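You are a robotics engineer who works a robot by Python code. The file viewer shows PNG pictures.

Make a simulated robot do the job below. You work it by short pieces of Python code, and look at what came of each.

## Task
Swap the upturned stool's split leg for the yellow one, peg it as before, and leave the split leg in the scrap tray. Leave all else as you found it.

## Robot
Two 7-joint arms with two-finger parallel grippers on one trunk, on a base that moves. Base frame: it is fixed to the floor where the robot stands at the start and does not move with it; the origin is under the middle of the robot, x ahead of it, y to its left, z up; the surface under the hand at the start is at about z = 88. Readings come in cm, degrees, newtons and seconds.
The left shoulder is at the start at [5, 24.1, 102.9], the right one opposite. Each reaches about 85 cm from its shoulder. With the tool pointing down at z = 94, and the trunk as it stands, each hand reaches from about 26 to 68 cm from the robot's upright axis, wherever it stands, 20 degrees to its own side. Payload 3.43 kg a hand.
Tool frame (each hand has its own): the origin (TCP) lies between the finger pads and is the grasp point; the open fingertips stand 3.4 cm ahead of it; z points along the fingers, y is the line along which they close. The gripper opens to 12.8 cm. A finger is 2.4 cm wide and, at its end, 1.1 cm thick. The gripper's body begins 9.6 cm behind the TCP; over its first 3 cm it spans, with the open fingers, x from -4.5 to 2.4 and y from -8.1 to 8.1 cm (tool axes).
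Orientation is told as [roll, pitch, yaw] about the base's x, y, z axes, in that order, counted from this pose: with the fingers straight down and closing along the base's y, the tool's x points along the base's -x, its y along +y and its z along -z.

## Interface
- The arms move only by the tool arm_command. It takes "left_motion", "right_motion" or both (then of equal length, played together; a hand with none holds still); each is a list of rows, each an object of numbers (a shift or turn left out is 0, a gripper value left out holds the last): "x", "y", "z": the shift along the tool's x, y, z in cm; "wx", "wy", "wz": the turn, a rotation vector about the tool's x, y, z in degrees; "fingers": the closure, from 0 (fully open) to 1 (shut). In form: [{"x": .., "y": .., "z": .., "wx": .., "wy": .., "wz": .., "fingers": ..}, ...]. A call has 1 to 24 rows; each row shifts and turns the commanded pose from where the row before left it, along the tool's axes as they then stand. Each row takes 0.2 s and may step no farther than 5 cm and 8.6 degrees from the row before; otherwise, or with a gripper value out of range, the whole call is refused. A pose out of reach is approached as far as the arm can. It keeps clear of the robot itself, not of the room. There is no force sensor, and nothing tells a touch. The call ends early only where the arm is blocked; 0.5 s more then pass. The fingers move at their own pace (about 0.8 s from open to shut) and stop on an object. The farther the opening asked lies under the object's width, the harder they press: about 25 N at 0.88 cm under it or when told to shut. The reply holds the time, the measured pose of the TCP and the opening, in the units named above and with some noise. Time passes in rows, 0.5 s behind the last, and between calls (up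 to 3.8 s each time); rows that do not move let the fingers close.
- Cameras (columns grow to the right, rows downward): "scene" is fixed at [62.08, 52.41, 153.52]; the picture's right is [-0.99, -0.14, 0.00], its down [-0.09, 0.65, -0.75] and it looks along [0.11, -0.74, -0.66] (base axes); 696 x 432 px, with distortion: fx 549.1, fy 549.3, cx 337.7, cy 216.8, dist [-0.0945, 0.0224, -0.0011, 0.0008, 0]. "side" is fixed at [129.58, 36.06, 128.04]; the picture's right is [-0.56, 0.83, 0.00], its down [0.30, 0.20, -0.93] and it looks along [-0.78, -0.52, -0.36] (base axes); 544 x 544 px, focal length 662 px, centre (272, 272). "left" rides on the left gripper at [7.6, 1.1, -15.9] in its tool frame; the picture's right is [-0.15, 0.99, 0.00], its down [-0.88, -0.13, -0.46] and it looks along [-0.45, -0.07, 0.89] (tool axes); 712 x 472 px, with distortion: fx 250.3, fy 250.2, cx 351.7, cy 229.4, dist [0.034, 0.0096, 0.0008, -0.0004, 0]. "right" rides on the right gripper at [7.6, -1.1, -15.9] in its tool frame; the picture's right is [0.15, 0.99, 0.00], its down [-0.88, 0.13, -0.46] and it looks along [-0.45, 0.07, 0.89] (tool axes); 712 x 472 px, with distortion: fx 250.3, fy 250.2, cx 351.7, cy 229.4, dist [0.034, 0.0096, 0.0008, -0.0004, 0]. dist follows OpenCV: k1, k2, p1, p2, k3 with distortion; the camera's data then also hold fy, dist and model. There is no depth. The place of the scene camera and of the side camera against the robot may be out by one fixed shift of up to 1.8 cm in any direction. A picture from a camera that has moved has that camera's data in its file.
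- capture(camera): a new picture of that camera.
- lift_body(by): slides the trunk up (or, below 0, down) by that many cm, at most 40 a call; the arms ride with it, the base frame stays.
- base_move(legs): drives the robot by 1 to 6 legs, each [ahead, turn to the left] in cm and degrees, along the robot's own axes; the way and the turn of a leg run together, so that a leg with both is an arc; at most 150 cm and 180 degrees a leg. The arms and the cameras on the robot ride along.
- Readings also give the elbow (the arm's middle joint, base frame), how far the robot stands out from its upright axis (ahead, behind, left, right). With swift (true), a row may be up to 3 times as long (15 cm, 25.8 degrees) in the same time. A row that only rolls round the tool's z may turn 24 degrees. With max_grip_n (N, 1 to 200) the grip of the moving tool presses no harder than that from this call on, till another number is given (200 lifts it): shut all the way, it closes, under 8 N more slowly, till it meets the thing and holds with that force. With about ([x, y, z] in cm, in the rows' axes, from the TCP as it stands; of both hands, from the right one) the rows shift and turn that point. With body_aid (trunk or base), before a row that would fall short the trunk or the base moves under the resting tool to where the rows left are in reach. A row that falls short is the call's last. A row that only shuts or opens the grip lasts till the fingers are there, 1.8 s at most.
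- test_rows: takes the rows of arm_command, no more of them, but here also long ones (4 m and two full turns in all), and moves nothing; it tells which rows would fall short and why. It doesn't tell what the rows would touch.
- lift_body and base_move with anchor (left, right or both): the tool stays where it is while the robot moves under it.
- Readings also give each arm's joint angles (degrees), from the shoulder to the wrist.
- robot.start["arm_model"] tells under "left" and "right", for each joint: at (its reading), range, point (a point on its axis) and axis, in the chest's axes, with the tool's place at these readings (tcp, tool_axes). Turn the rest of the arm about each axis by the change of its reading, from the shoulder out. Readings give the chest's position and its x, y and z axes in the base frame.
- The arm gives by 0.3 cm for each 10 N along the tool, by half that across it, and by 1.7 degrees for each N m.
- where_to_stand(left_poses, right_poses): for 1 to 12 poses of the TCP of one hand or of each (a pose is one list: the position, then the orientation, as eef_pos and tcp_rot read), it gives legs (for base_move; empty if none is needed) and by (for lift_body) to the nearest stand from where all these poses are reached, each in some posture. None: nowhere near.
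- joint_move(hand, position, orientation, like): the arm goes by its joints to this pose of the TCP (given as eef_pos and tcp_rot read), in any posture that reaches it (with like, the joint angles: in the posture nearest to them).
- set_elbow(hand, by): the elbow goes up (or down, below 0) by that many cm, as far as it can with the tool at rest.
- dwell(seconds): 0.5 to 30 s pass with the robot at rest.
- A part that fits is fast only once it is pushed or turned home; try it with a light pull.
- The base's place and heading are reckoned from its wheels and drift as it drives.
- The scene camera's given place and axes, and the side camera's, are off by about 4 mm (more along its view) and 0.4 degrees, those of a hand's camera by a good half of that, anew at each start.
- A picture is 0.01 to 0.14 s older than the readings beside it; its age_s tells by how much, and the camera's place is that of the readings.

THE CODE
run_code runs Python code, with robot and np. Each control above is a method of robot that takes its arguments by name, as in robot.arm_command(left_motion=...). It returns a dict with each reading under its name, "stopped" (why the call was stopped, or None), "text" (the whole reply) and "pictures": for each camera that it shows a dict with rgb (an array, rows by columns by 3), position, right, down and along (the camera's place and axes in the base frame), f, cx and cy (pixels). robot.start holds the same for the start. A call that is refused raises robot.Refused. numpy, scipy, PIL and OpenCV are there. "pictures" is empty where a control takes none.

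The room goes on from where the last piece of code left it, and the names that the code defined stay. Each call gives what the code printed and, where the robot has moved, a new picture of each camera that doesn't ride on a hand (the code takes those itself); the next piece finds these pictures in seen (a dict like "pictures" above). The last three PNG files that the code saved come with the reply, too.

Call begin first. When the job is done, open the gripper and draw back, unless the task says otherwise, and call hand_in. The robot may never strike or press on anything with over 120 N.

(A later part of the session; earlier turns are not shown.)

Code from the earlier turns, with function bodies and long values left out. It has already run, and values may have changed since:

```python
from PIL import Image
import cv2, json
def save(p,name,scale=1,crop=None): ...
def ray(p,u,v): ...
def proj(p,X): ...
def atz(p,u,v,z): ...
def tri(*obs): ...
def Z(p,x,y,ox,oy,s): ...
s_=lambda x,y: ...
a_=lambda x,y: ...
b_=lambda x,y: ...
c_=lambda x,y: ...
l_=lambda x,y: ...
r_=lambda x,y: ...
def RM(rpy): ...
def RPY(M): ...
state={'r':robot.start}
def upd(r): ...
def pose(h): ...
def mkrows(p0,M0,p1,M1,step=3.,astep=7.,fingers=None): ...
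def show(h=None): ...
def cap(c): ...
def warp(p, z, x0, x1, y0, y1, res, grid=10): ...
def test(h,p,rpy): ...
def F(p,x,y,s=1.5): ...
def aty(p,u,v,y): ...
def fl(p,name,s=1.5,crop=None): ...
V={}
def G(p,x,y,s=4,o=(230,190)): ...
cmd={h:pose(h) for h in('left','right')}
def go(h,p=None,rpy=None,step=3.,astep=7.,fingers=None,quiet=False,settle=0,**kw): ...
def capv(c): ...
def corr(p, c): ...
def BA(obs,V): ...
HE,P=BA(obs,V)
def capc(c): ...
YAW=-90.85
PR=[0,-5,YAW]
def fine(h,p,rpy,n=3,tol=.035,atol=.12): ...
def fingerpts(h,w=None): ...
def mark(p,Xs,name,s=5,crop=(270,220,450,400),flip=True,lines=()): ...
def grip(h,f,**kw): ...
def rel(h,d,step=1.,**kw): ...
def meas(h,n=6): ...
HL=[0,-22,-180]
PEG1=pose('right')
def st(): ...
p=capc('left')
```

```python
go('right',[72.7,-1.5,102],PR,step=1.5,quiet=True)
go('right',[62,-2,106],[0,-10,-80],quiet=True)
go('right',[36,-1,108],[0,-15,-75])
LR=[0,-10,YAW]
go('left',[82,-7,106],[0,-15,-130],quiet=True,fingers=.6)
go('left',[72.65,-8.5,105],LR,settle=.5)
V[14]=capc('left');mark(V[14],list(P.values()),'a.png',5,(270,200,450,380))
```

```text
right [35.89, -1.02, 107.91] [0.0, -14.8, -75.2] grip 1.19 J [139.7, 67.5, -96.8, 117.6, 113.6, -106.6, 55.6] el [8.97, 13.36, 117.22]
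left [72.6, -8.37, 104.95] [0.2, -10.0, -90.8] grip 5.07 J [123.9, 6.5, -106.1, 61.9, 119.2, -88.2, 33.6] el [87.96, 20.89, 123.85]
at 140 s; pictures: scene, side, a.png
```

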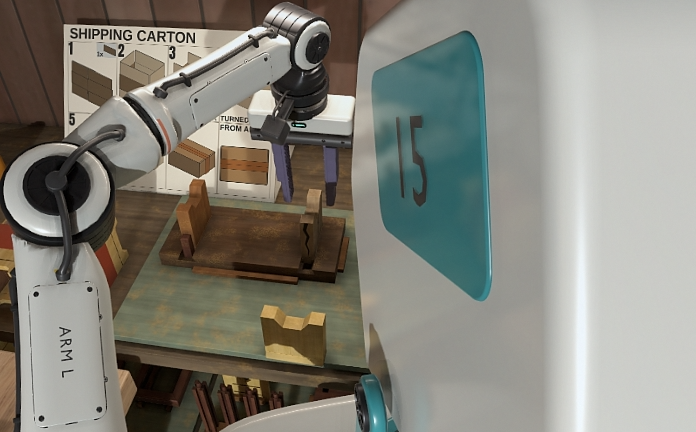

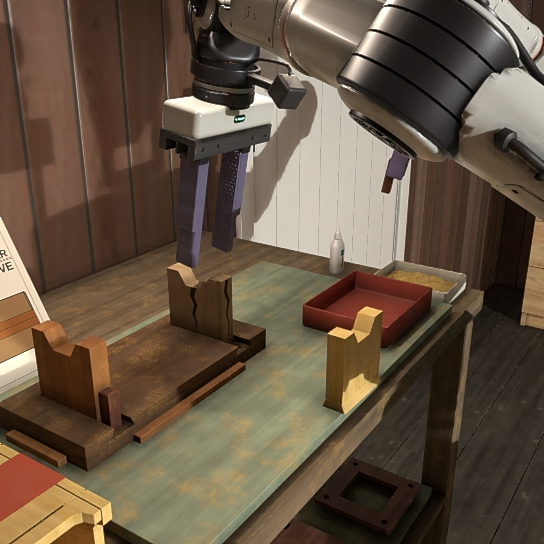

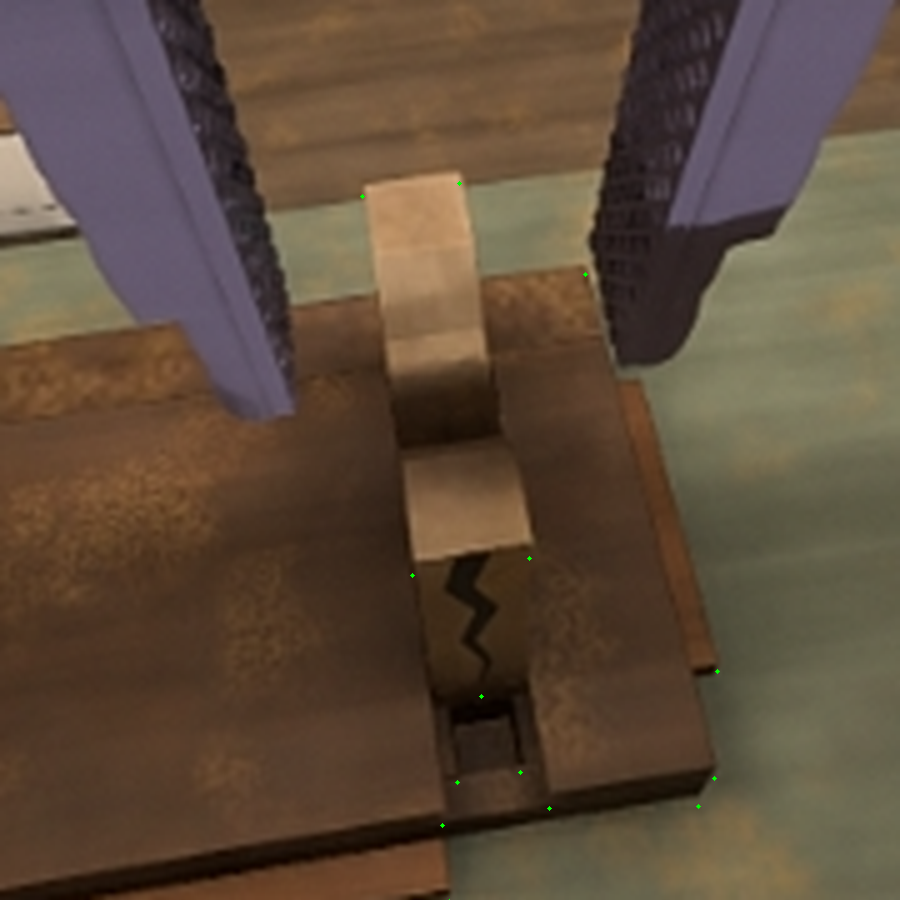

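```python
go('left',[72.65,-9.8,101],LR,step=1.5)
go('left',[72.65,-9.8,96.3],LR,step=1,settle=.5)
V[15]=capc('left');mark(V[15],list(P.values()),'a.png',5,(270,160,450,380))
grip('left',.8)
grip('left',1)
LEG0=pose('left');LEG0cmd=cmd['left']
V[16]=capc('left');mark(V[16],list(P.values()),'b.png',5,(270,160,450,380))
s=cap('side');save(s,'c.png',5,(140,220,300,400));SD1=s
```

```text
left [72.54, -9.83, 100.92] [0.2, -10.0, -90.8] grip 5.07 J [120.5, 5.8, -108.6, 62.5, 117.8, -83.7, 33.7] el [87.97, 20.15, 121.76]
left [72.65, -9.84, 96.33] [0.2, -10.0, -90.8] grip 5.07 J [117.5, 7.3, -110.9, 67.7, 115.5, -78.1, 36.4] el [89.2, 19.54, 120.57]
left [72.65, -9.84, 96.33] [0.2, -10.0, -90.8] grip 2.59 J [117.5, 7.3, -110.9, 67.7, 115.5, -78.1, 36.4] el [89.2, 19.54, 120.57]
left [72.65, -9.84, 96.34] [0.2, -10.1, -90.8] grip 1.96 J [117.5, 7.3, -110.9, 67.7, 115.5, -78.0, 36.4] el [89.2, 19.54, 120.57]
at 146 s; pictures: scene, side, a.png, b.png, c.png
```

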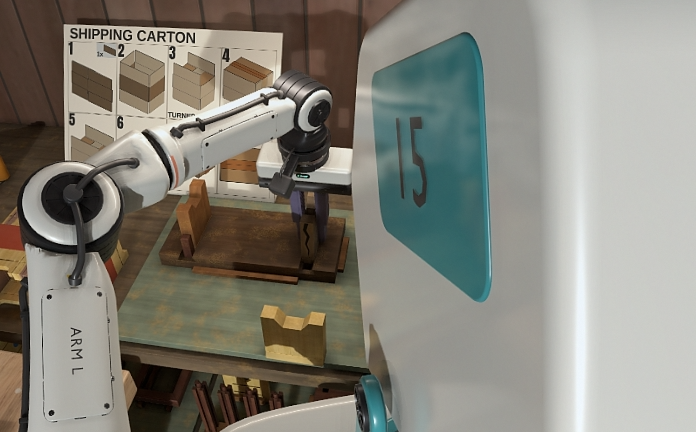

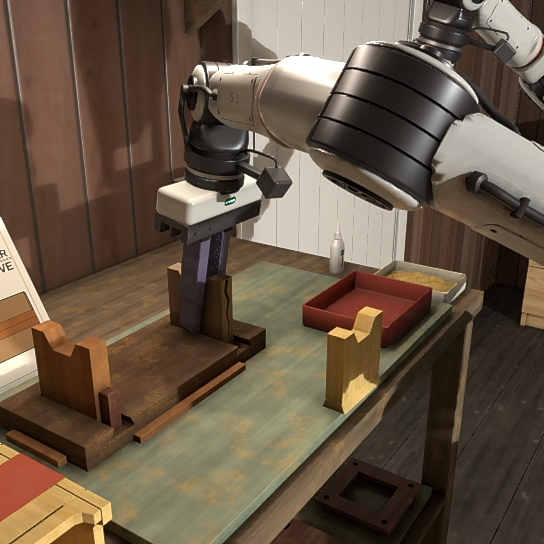

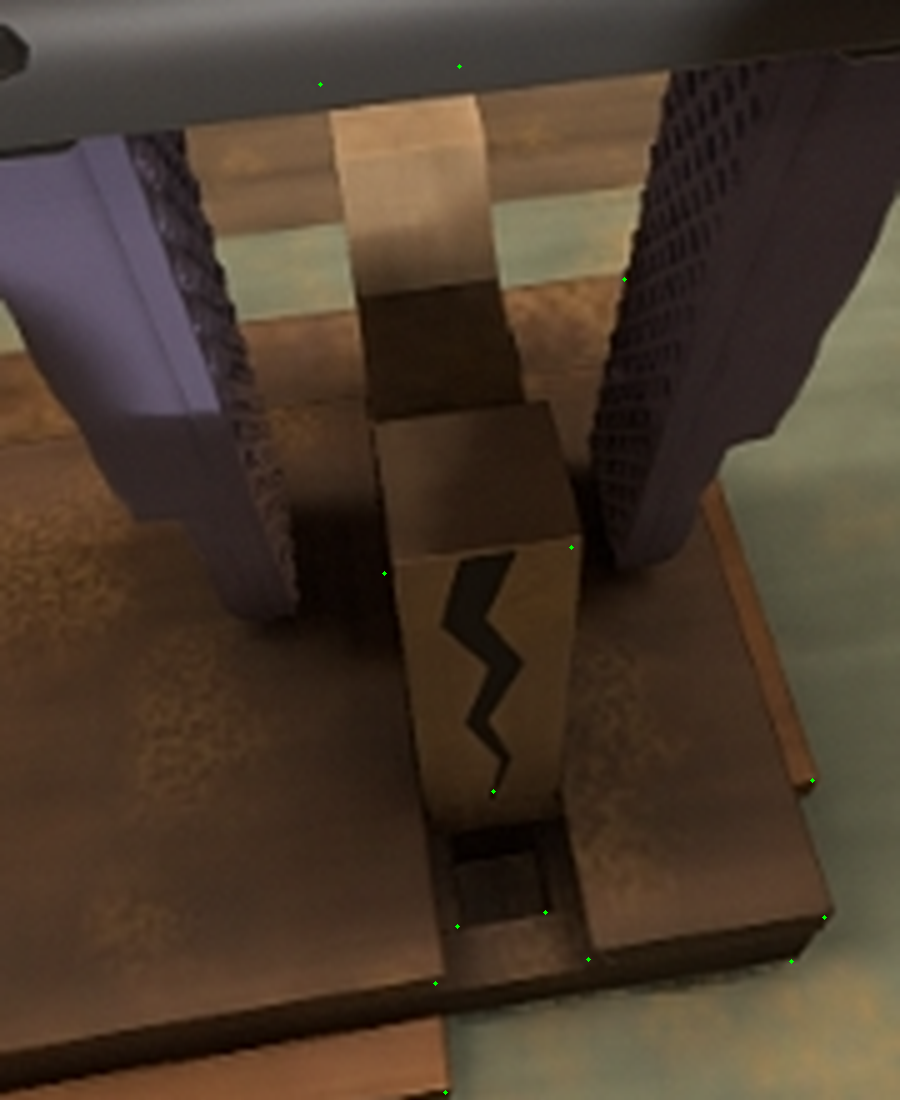

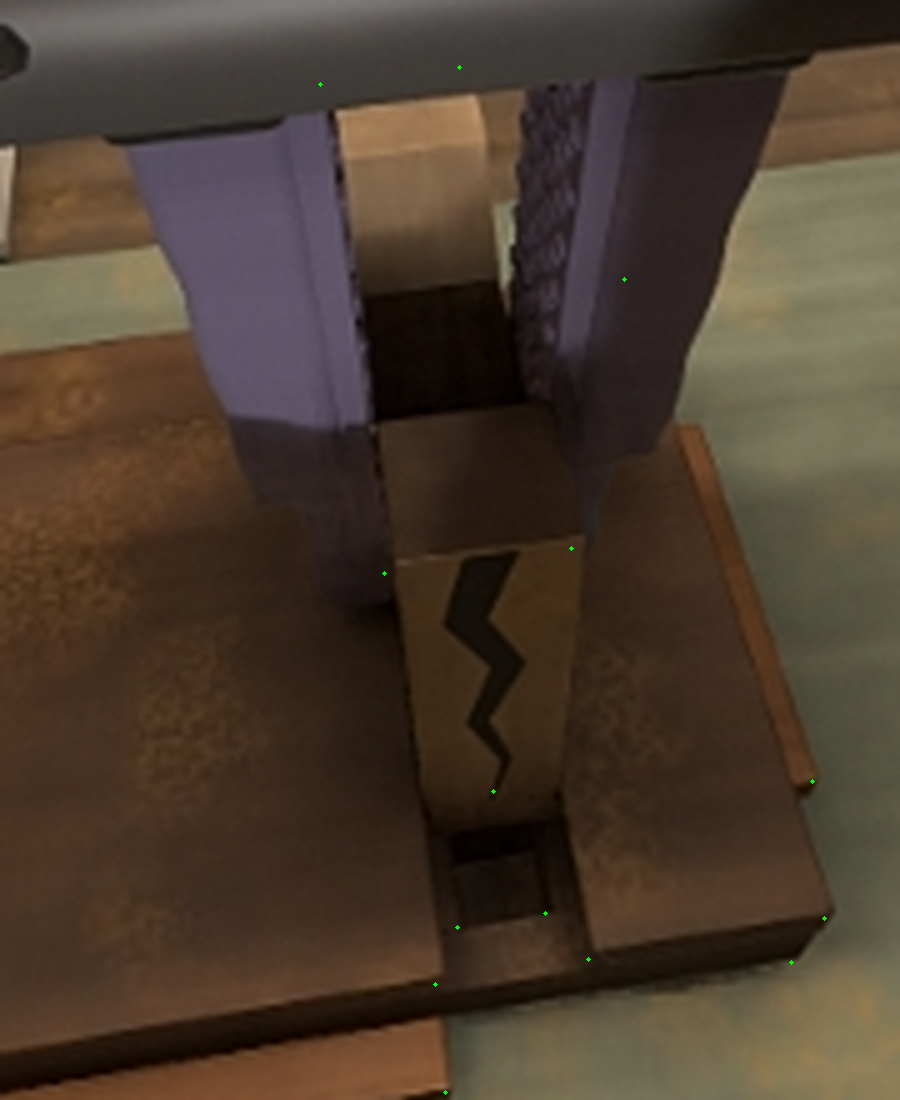

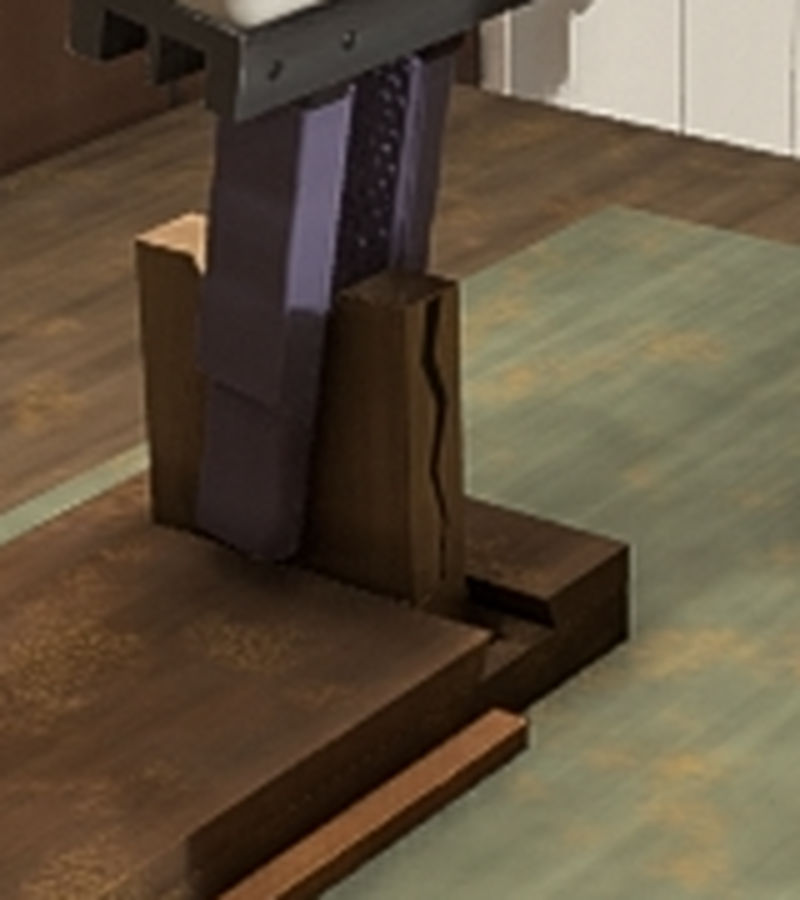

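```python
U=np.array([np.sin(np.radians(.85)),np.cos(np.radians(.85)),0])
def sl():
    r=state['r'];print(cmd['left'][0].round(2),r['left_eef_pos'],(np.array(r['left_eef_pos'])-cmd['left'][0]).round(2),r['left_tcp_rot'],r['left_grip_width'])
for i in range(4):
    rel('left',U*.25,quiet=True);sl()
p=capc('left');mark(p,list(P.values()),'b.png',5,(270,160,450,380))
s=cap('side');save(s,'c.png',5,(140,220,300,400))
```

```text
[72.65 -9.55 96.3 ] [72.55, -9.63, 96.19] [-0.1  -0.08 -0.11] [0.2, -10.1, -90.8] 1.96
[72.66 -9.3  96.3 ] [72.62, -9.38, 96.25] [-0.04 -0.08 -0.05] [0.1, -10.1, -90.8] 1.96
[72.66 -9.05 96.3 ] [72.74, -9.3, 96.16] [ 0.08 -0.25 -0.14] [0.2, -10.1, -90.8] 1.96
[72.66 -8.8  96.3 ] [72.69, -8.89, 96.32] [ 0.03 -0.09  0.02] [0.2, -10.1, -90.8] 1.95
at 148 s; pictures: scene, side, b.png, c.png
```

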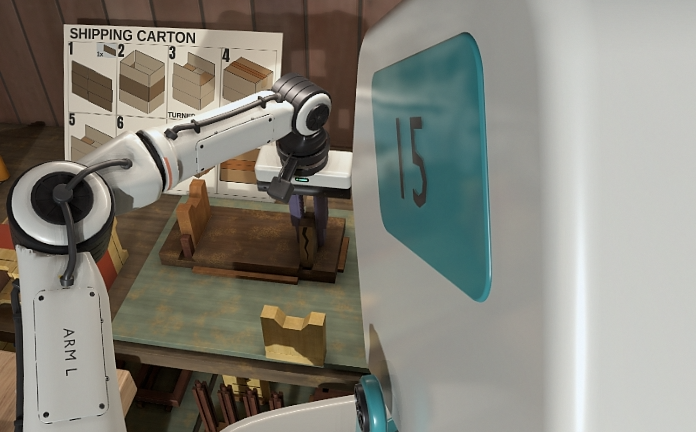

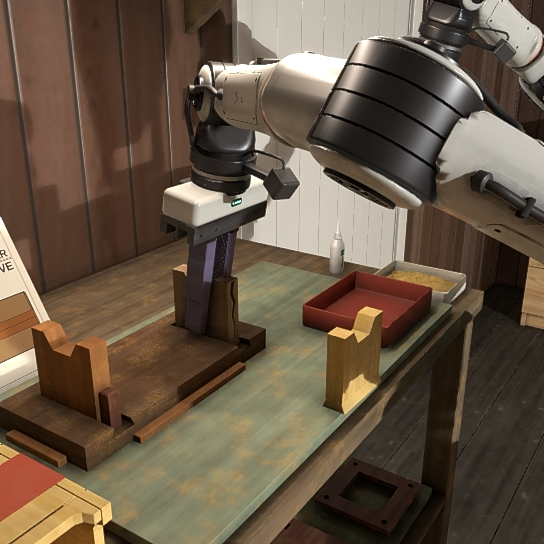

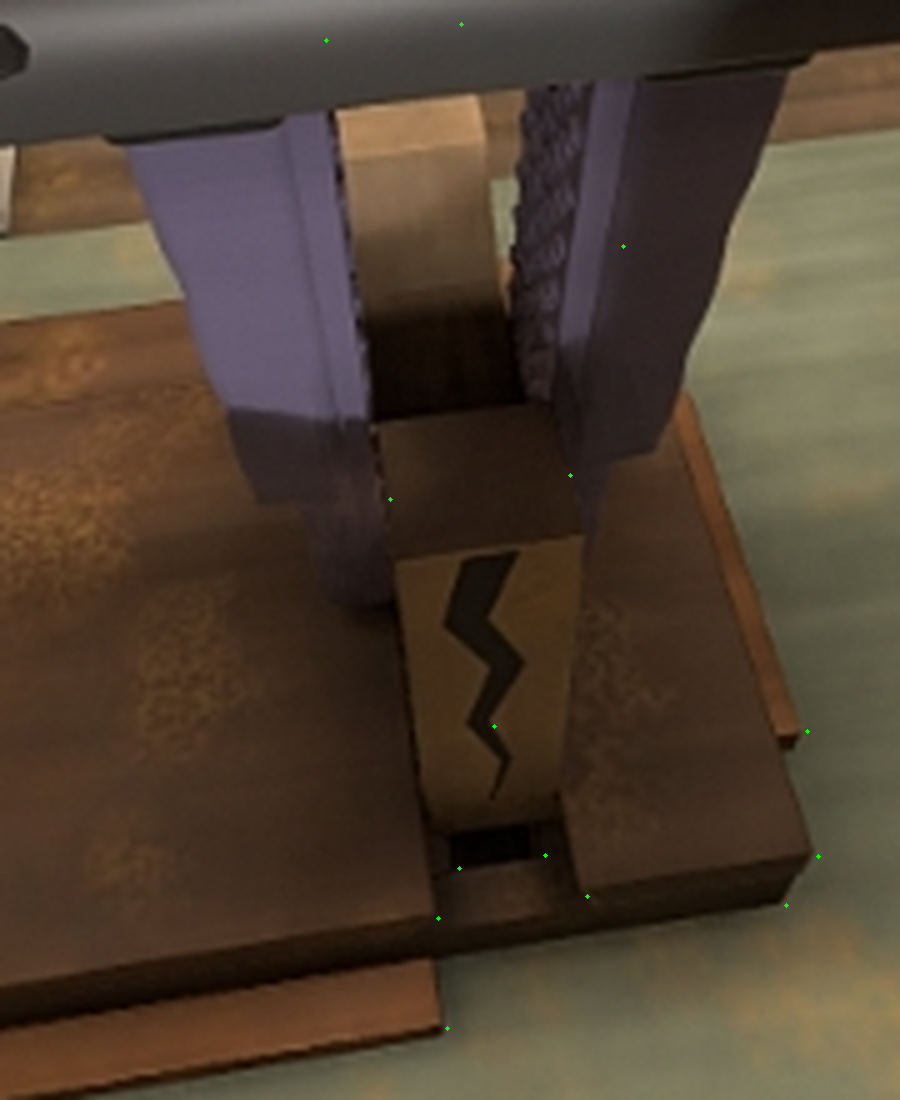

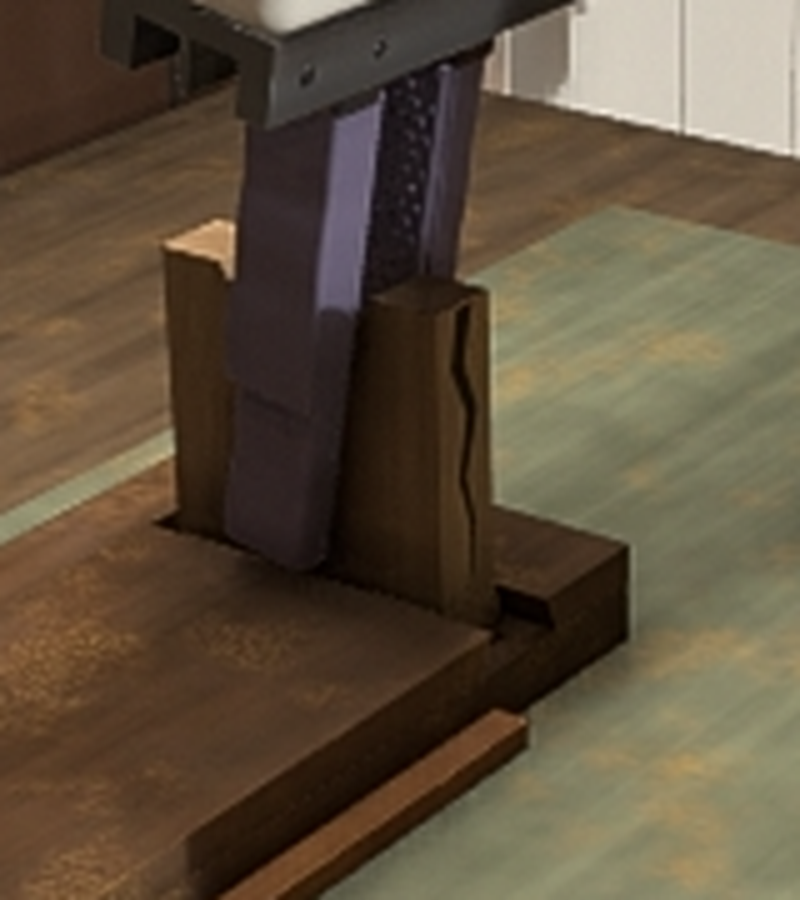

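```python
REF={}
for i in range(8):
    rel('left',U*1.0,step=.34,quiet=True);sl()
rel('left',U*.5,step=.25,quiet=True,settle=.5);sl()
REF['in']=(cmd['left'],capc('left'),cap('side'),cap('scene'))
rel('left',U*1.3,step=.26,quiet=True,settle=.5);sl()
REF['out']=(cmd['left'],capc('left'),cap('side'),cap('scene'))
save(REF['in'][2],'a.png',7,(190,260,320,380))
save(REF['out'][2],'c.png',7,(190,260,320,380))
mark(REF['out'][1],list(P.values()),'b.png',5,(270,160,450,380))
```

```text
[72.68 -7.8  96.3 ] [72.77, -7.78, 96.26] [ 0.09  0.02 -0.04] [0.2, -10.1, -90.8] 1.95
[72.69 -6.8  96.3 ] [72.67, -6.74, 96.17] [-0.02  0.06 -0.13] [0.2, -10.0, -90.8] 1.95
[72.71 -5.8  96.3 ] [72.73, -5.73, 96.2] [ 0.02  0.07 -0.1 ] [0.2, -10.1, -90.8] 1.95
[72.72 -4.8  96.3 ] [72.59, -4.79, 96.23] [-0.13  0.01 -0.07] [0.3, -10.1, -90.8] 1.95
[72.74 -3.8  96.3 ] [72.71, -3.66, 96.2] [-0.03  0.14 -0.1 ] [0.3, -10.1, -90.8] 1.95
[72.75 -2.8  96.3 ] [72.66, -2.67, 96.24] [-0.09  0.13 -0.06] [0.3, -10.1, -90.8] 1.95
[72.77 -1.8  96.3 ] [72.67, -1.72, 96.26] [-0.1   0.08 -0.04] [0.3, -10.0, -90.8] 1.95
[72.78 -0.8  96.3 ] [72.59, -0.78, 96.27] [-0.19  0.02 -0.03] [0.3, -10.0, -90.8] 1.95
[72.79 -0.3  96.3 ] [72.83, -0.27, 96.21] [ 0.04  0.03 -0.09] [0.2, -10.1, -90.8] 1.95
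[72.81  1.   96.3 ] [72.68, 1.08, 96.24] [-0.13  0.08 -0.06] [0.2, -10.0, -90.8] 1.95
at 160 s; pictures: scene, side, a.png, c.png, b.png
```

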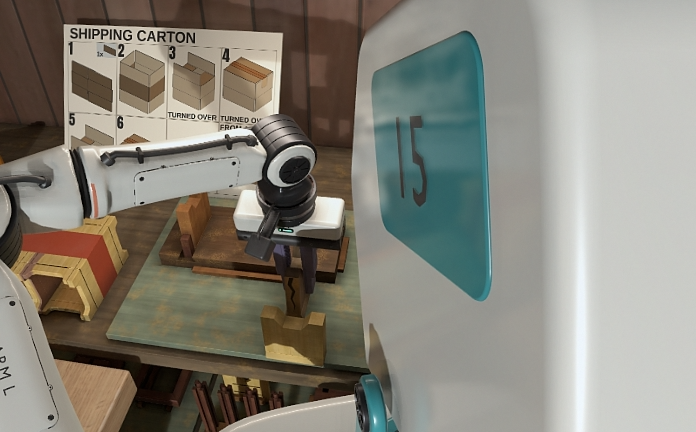

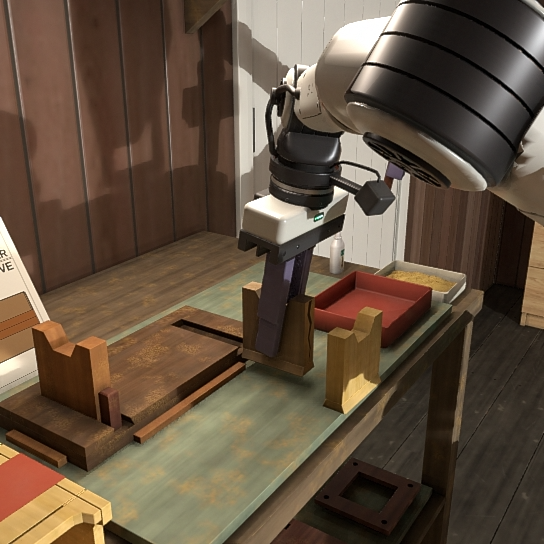

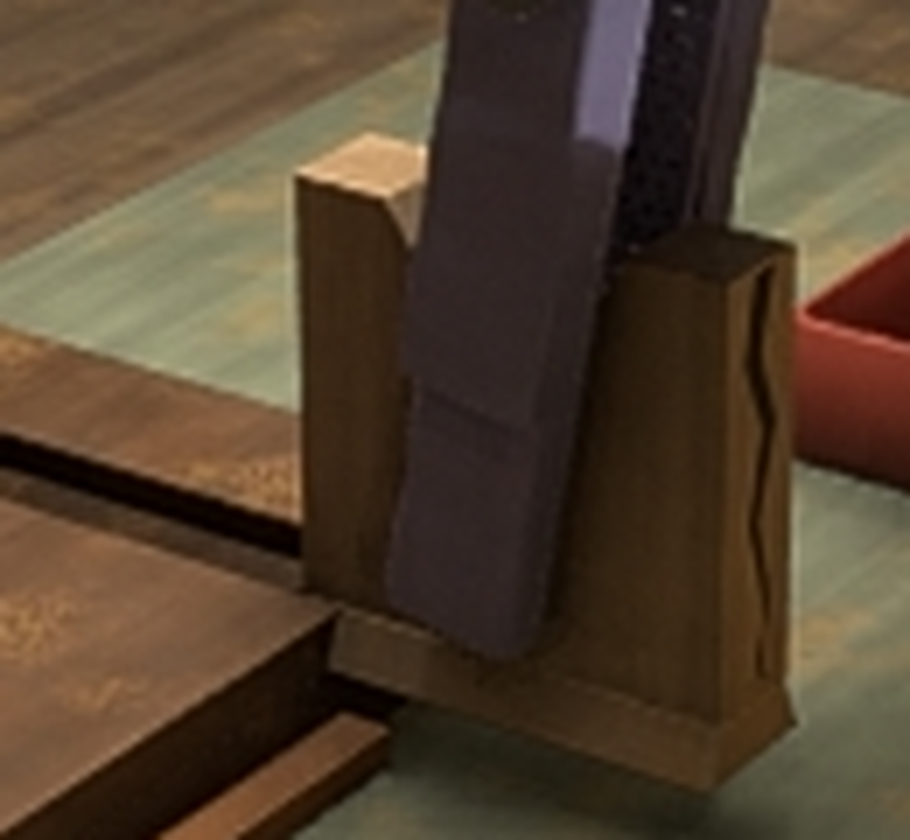

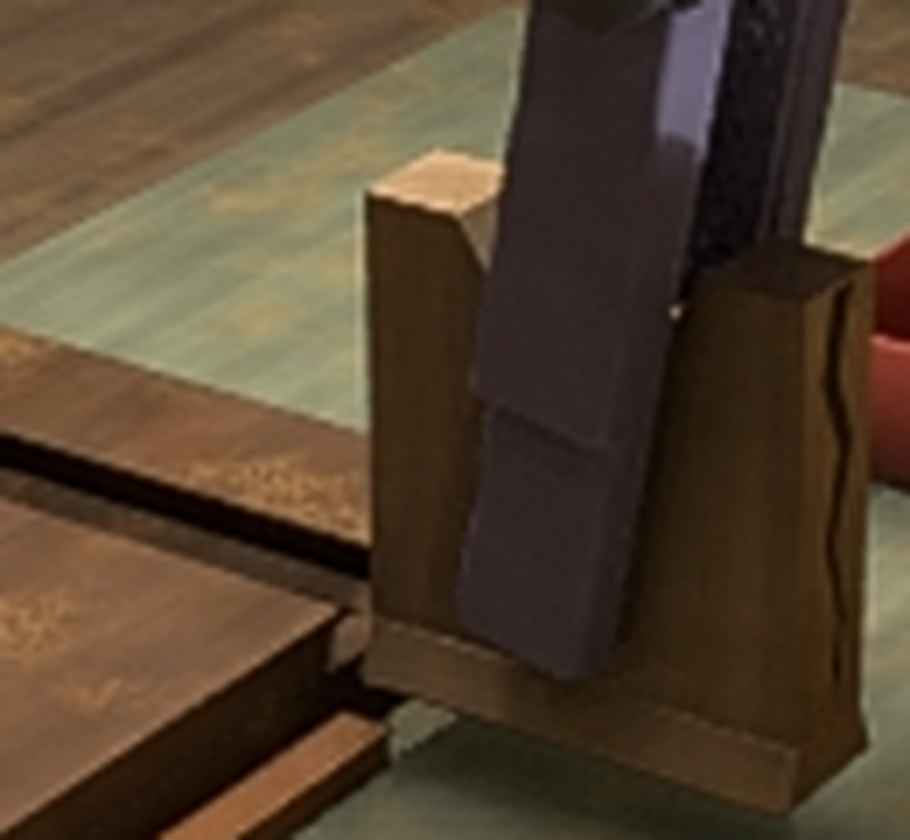

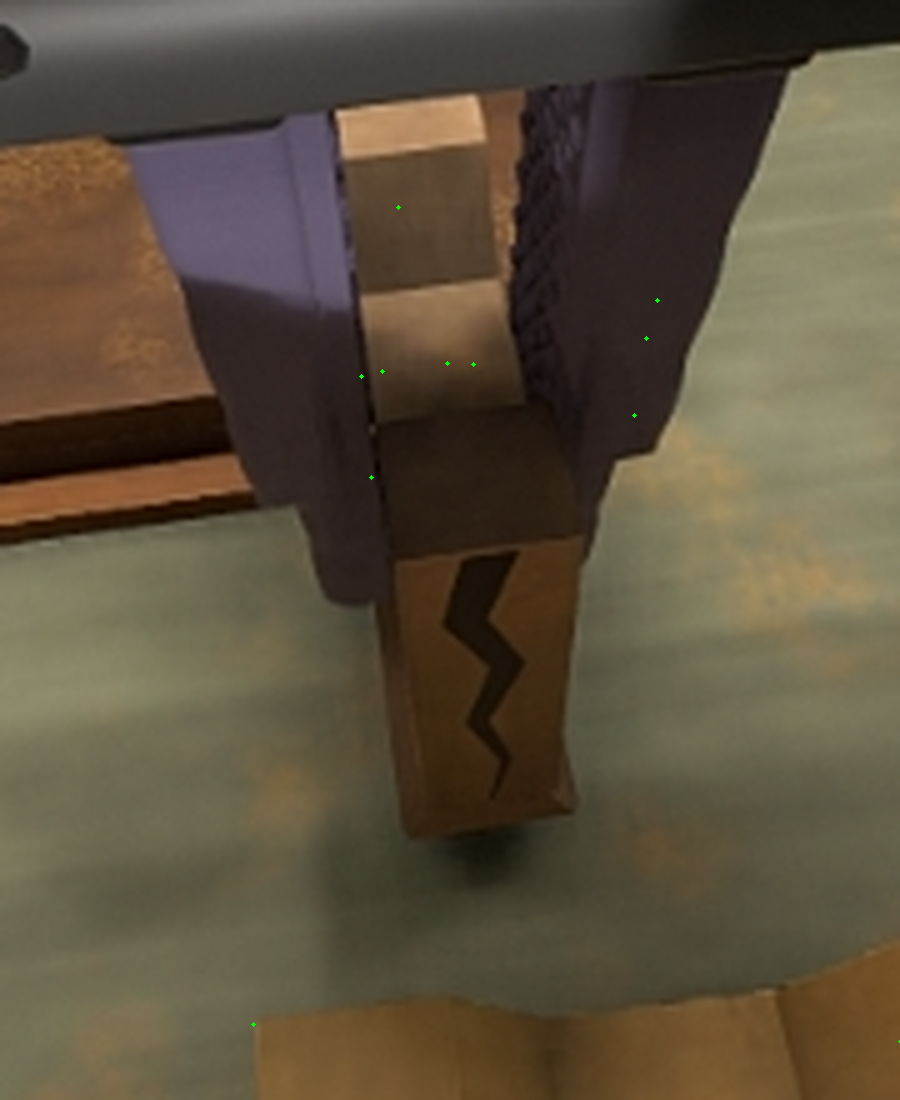

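```python
go('left',[72.3,1.2,100.5],LR,step=1.5,quiet=True)
go('left',[62,1.5,100.5],LR,quiet=True,settle=.5)
Ta=capc('left')
go('left',[54,2.8,100.5],LR,settle=.5)
Tb=capc('left')
fl(Ta,'a.png');fl(Tb,'b.png')
Image.fromarray(warp(Tb,92.2,40,66,-8,14,.03,grid=2)).save('c.png')
```

```text
left [54.09, 2.91, 100.36] [0.2, -10.0, -90.8] grip 1.95 J [131.3, -7.0, -101.8, 82.6, 124.1, -77.4, 64.7] el [79.89, 21.71, 126.75]
at 164 s; pictures: scene, side, a.png, b.png, c.png
```

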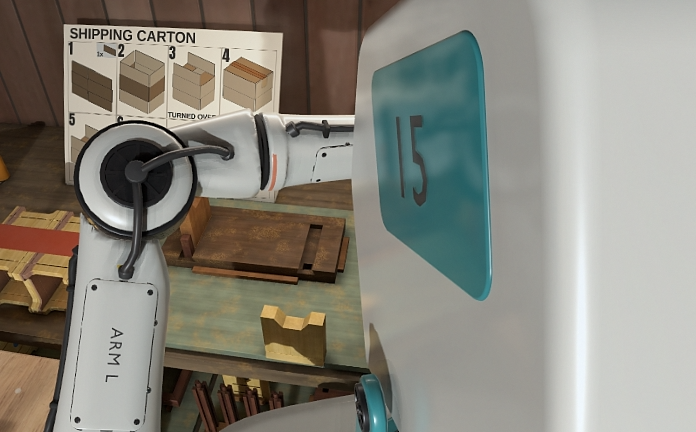

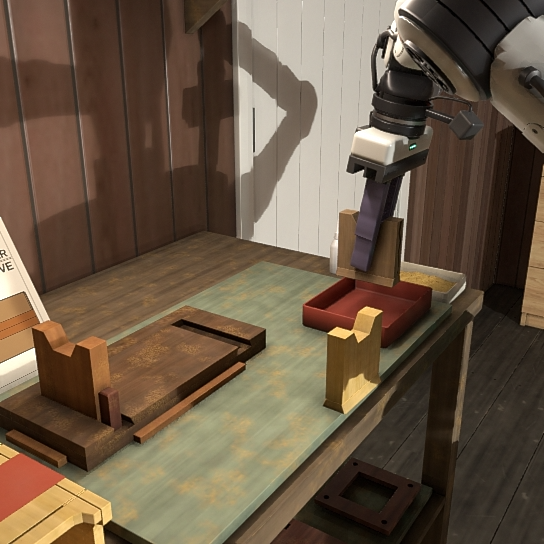

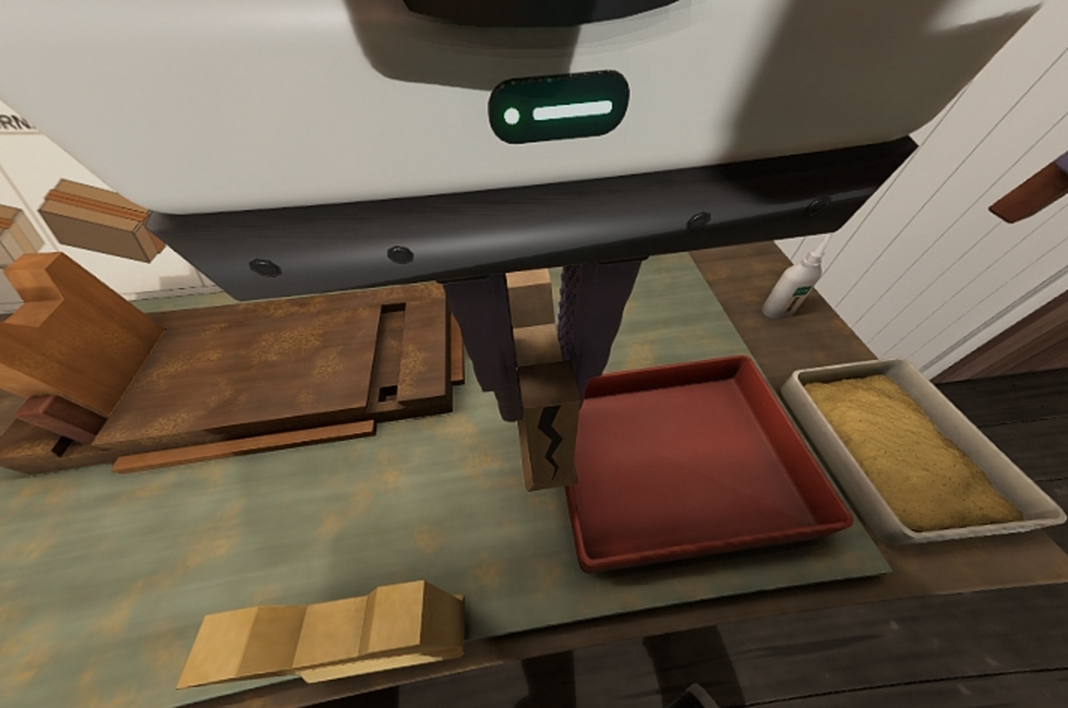

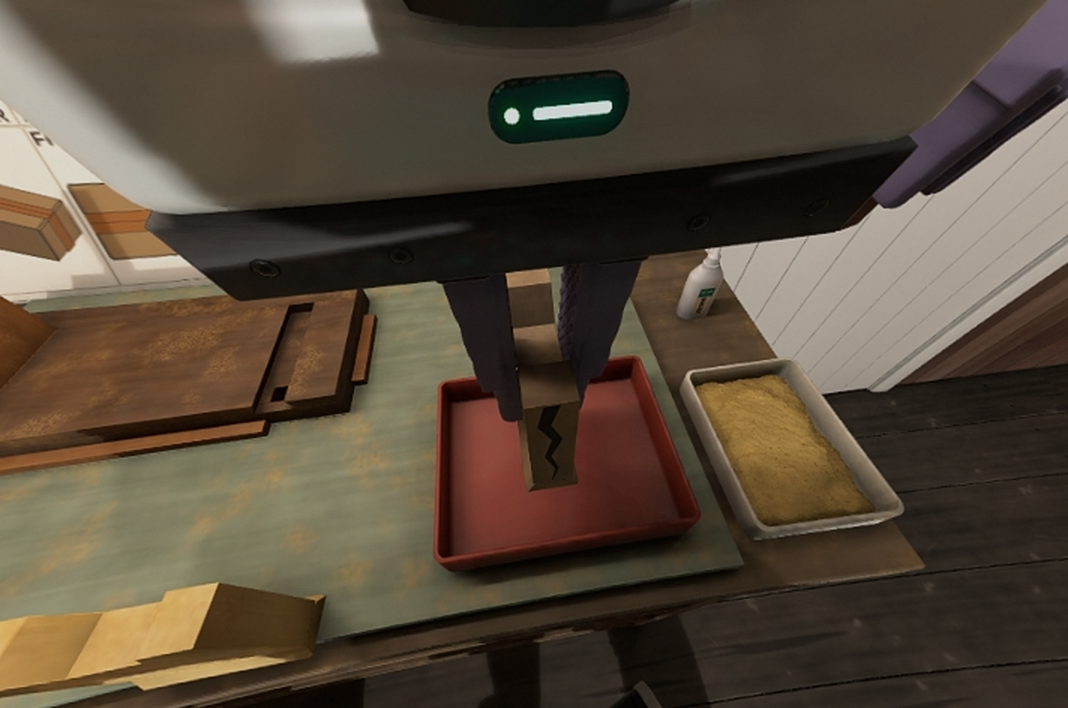

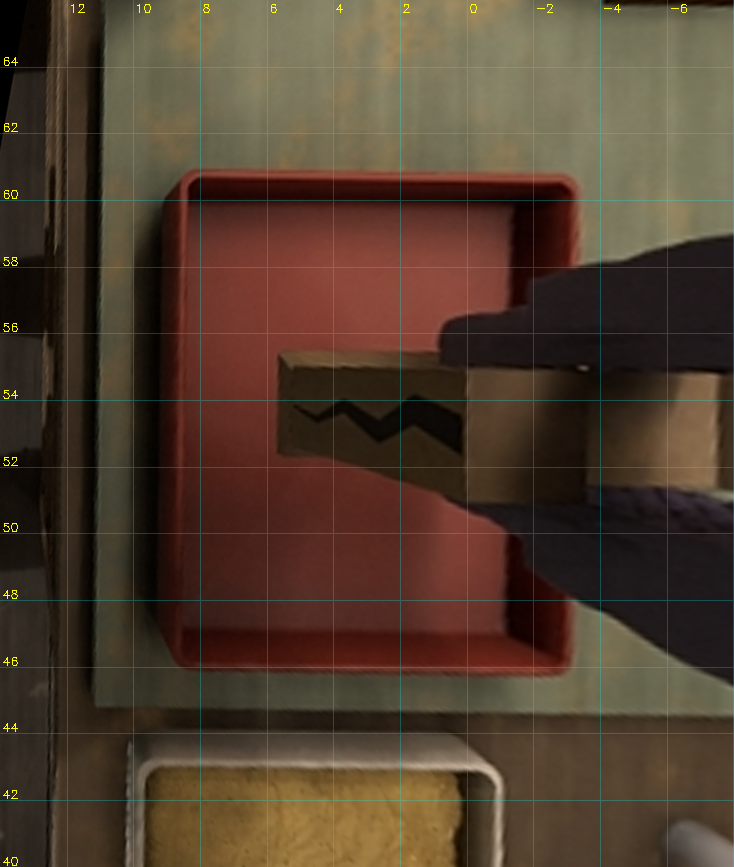

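```python
go('left',[53.6,2.8,95.6],LR,step=1,quiet=True);sl()
for i in range(6):
    rel('left',[0,0,-.15],quiet=True);sl()
s=cap('side');save(s,'a.png',6,(290,220,440,360))
```

```text
[53.6  2.8 95.6] [53.43, 2.88, 95.57] [-0.17  0.08 -0.03] [0.2, -10.1, -90.8] 1.95
[53.6   2.8  95.45] [53.47, 2.91, 95.37] [-0.13  0.11 -0.08] [0.2, -10.0, -90.8] 1.95
[53.6  2.8 95.3] [53.46, 3.0, 95.22] [-0.14  0.2  -0.08] [0.2, -10.0, -90.8] 1.95
[53.6   2.8  95.15] [53.53, 2.93, 95.14] [-0.07  0.13 -0.01] [0.2, -10.0, -90.8] 1.95
[53.6  2.8 95. ] [53.61, 2.91, 95.03] [0.01 0.11 0.03] [0.2, -10.1, -90.8] 1.95
[53.6   2.8  94.85] [53.62, 2.91, 95.03] [0.02 0.11 0.18] [0.1, -10.1, -90.8] 1.95
[53.6  2.8 94.7] [53.61, 2.91, 95.02] [0.01 0.11 0.32] [0.2, -10.1, -90.8] 1.95
at 169 s; pictures: scene, side, a.png
```

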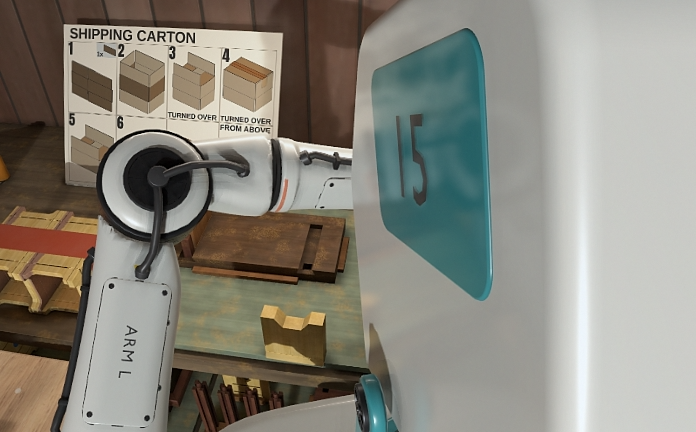

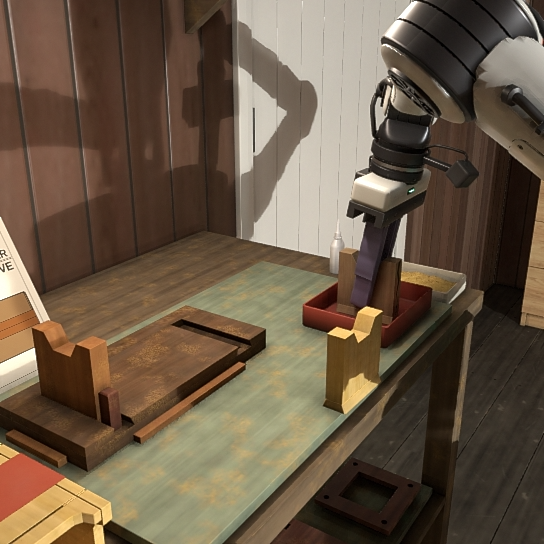

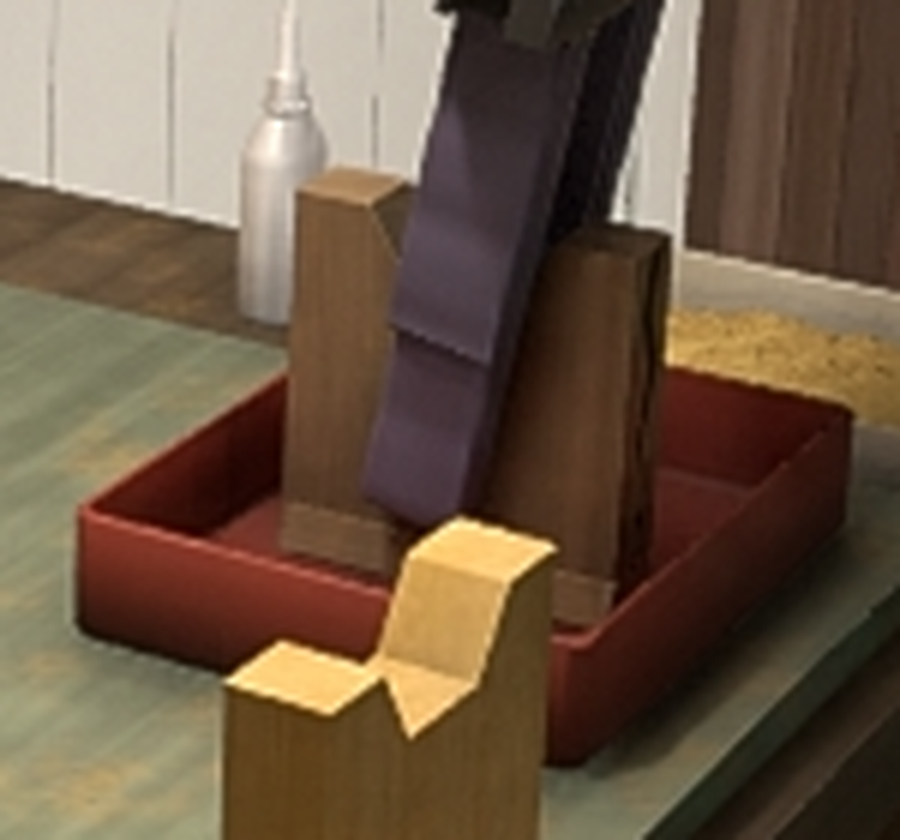

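```python
rel('left',[0,0,.28],quiet=True);sl()
grip('left',.8);grip('left',.6)
go('left',[53.6,3.8,104],LR,step=1.5,quiet=True)
YR=[0,-10,-2.7]
go('left',[66,7,105],[0,-10,-50],quiet=True)
go('left',[71.3,9.65,103.5],YR,settle=.5)
V[17]=capc('left');mark(V[17],list(P.values()),'a.png',5,(270,200,450,400))
```

```text
[53.6   2.8  94.98] [53.58, 2.9, 95.03] [-0.02  0.1   0.05] [0.2, -10.0, -90.8] 1.95
left [53.6, 2.89, 94.88] [0.2, -10.1, -90.8] grip 2.55 J [127.5, -8.7, -105.6, 86.7, 120.1, -70.8, 68.7] el [79.43, 20.08, 125.13]
left [53.6, 2.89, 94.88] [0.2, -10.1, -90.8] grip 5.14 J [127.5, -8.7, -105.6, 86.7, 120.1, -70.8, 68.7] el [79.43, 20.08, 125.13]
left [71.27, 9.81, 103.31] [0.0, -9.9, -2.8] grip 5.14 J [147.6, 12.3, -117.9, 100.4, 137.9, -83.3, 136.6] el [88.27, 30.61, 132.2]
at 178 s; pictures: scene, side, a.png
```

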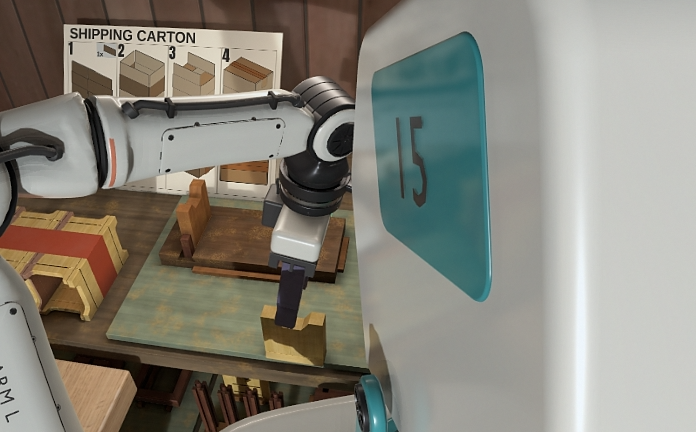

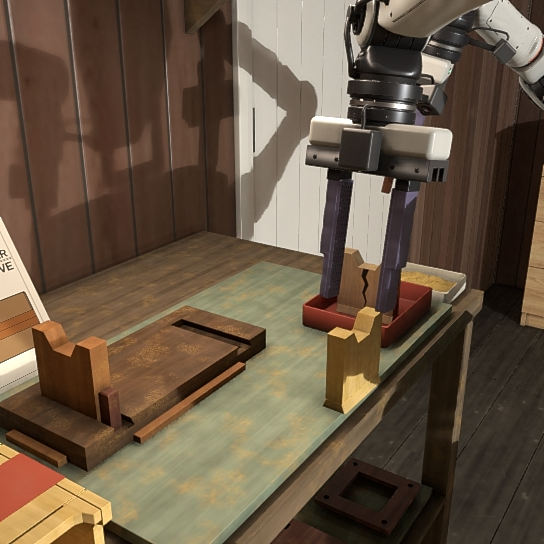

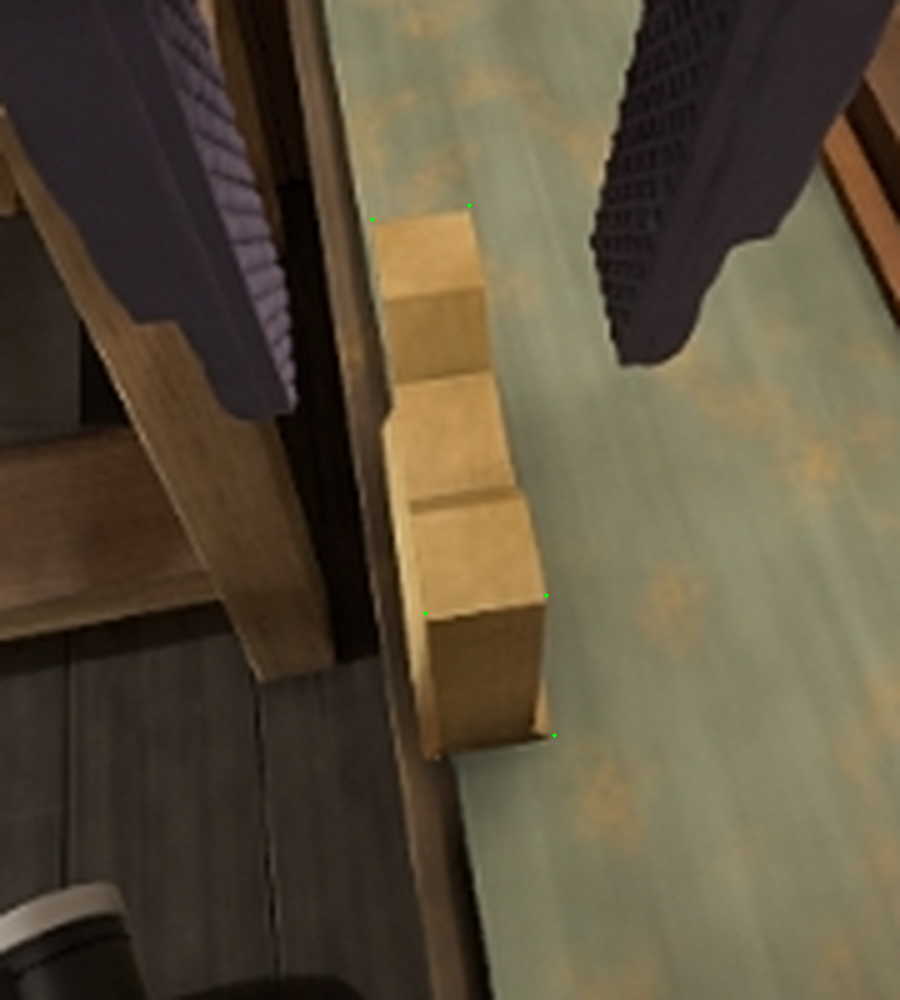

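```python
go('left',[71.55,9.55,98.5],YR,step=1.5,quiet=True);sl()
go('left',[71.58,9.55,94.72],YR,step=1,quiet=True,settle=.5);sl()
V[18]=capc('left');mark(V[18],list(P.values()),'a.png',5,(270,160,450,380))
def legtool(p,pts,s=5,o=(270,160)):
    pass
def blend(p,q,name,crop,s,flip=True):
    ims=[]
    for k in (p,q):
        rgb=k['rgb'][::-1,::-1] if flip else k['rgb']
        ims.append(np.array(Image.fromarray(np.ascontiguousarray(rgb)).crop(crop).resize(((crop[2]-crop[0])*s,(crop[3]-crop[1])*s),Image.BICUBIC)))
    es=[]
    for im in ims:
        g=np.log(cv2.GaussianBlur(im.astype(np.float32),(0,0),s*.4)+15)
        e=np.sqrt((cv2.Sobel(g,cv2.CV_32F,1,0)**2+cv2.Sobel(g,cv2.CV_32F,0,1)**2).sum(2));es.append(np.clip(e/np.percentile(e,97),0,1))
    Image.fromarray((np.stack([es[0],es[1],es[1]],2)*255).astype(np.uint8)).save(name)
blend(V[16],V[18],'b.png',(320,170,410,340),7)
```

```text
[71.55  9.55 98.5 ] [71.52, 9.63, 98.42] [-0.03  0.08 -0.08] [0.1, -10.0, -2.8] 5.14
[71.58  9.55 94.72] [71.49, 9.68, 94.69] [-0.09  0.13 -0.03] [0.0, -9.9, -2.8] 5.14
at 181 s; pictures: scene, side, a.png, b.png
```

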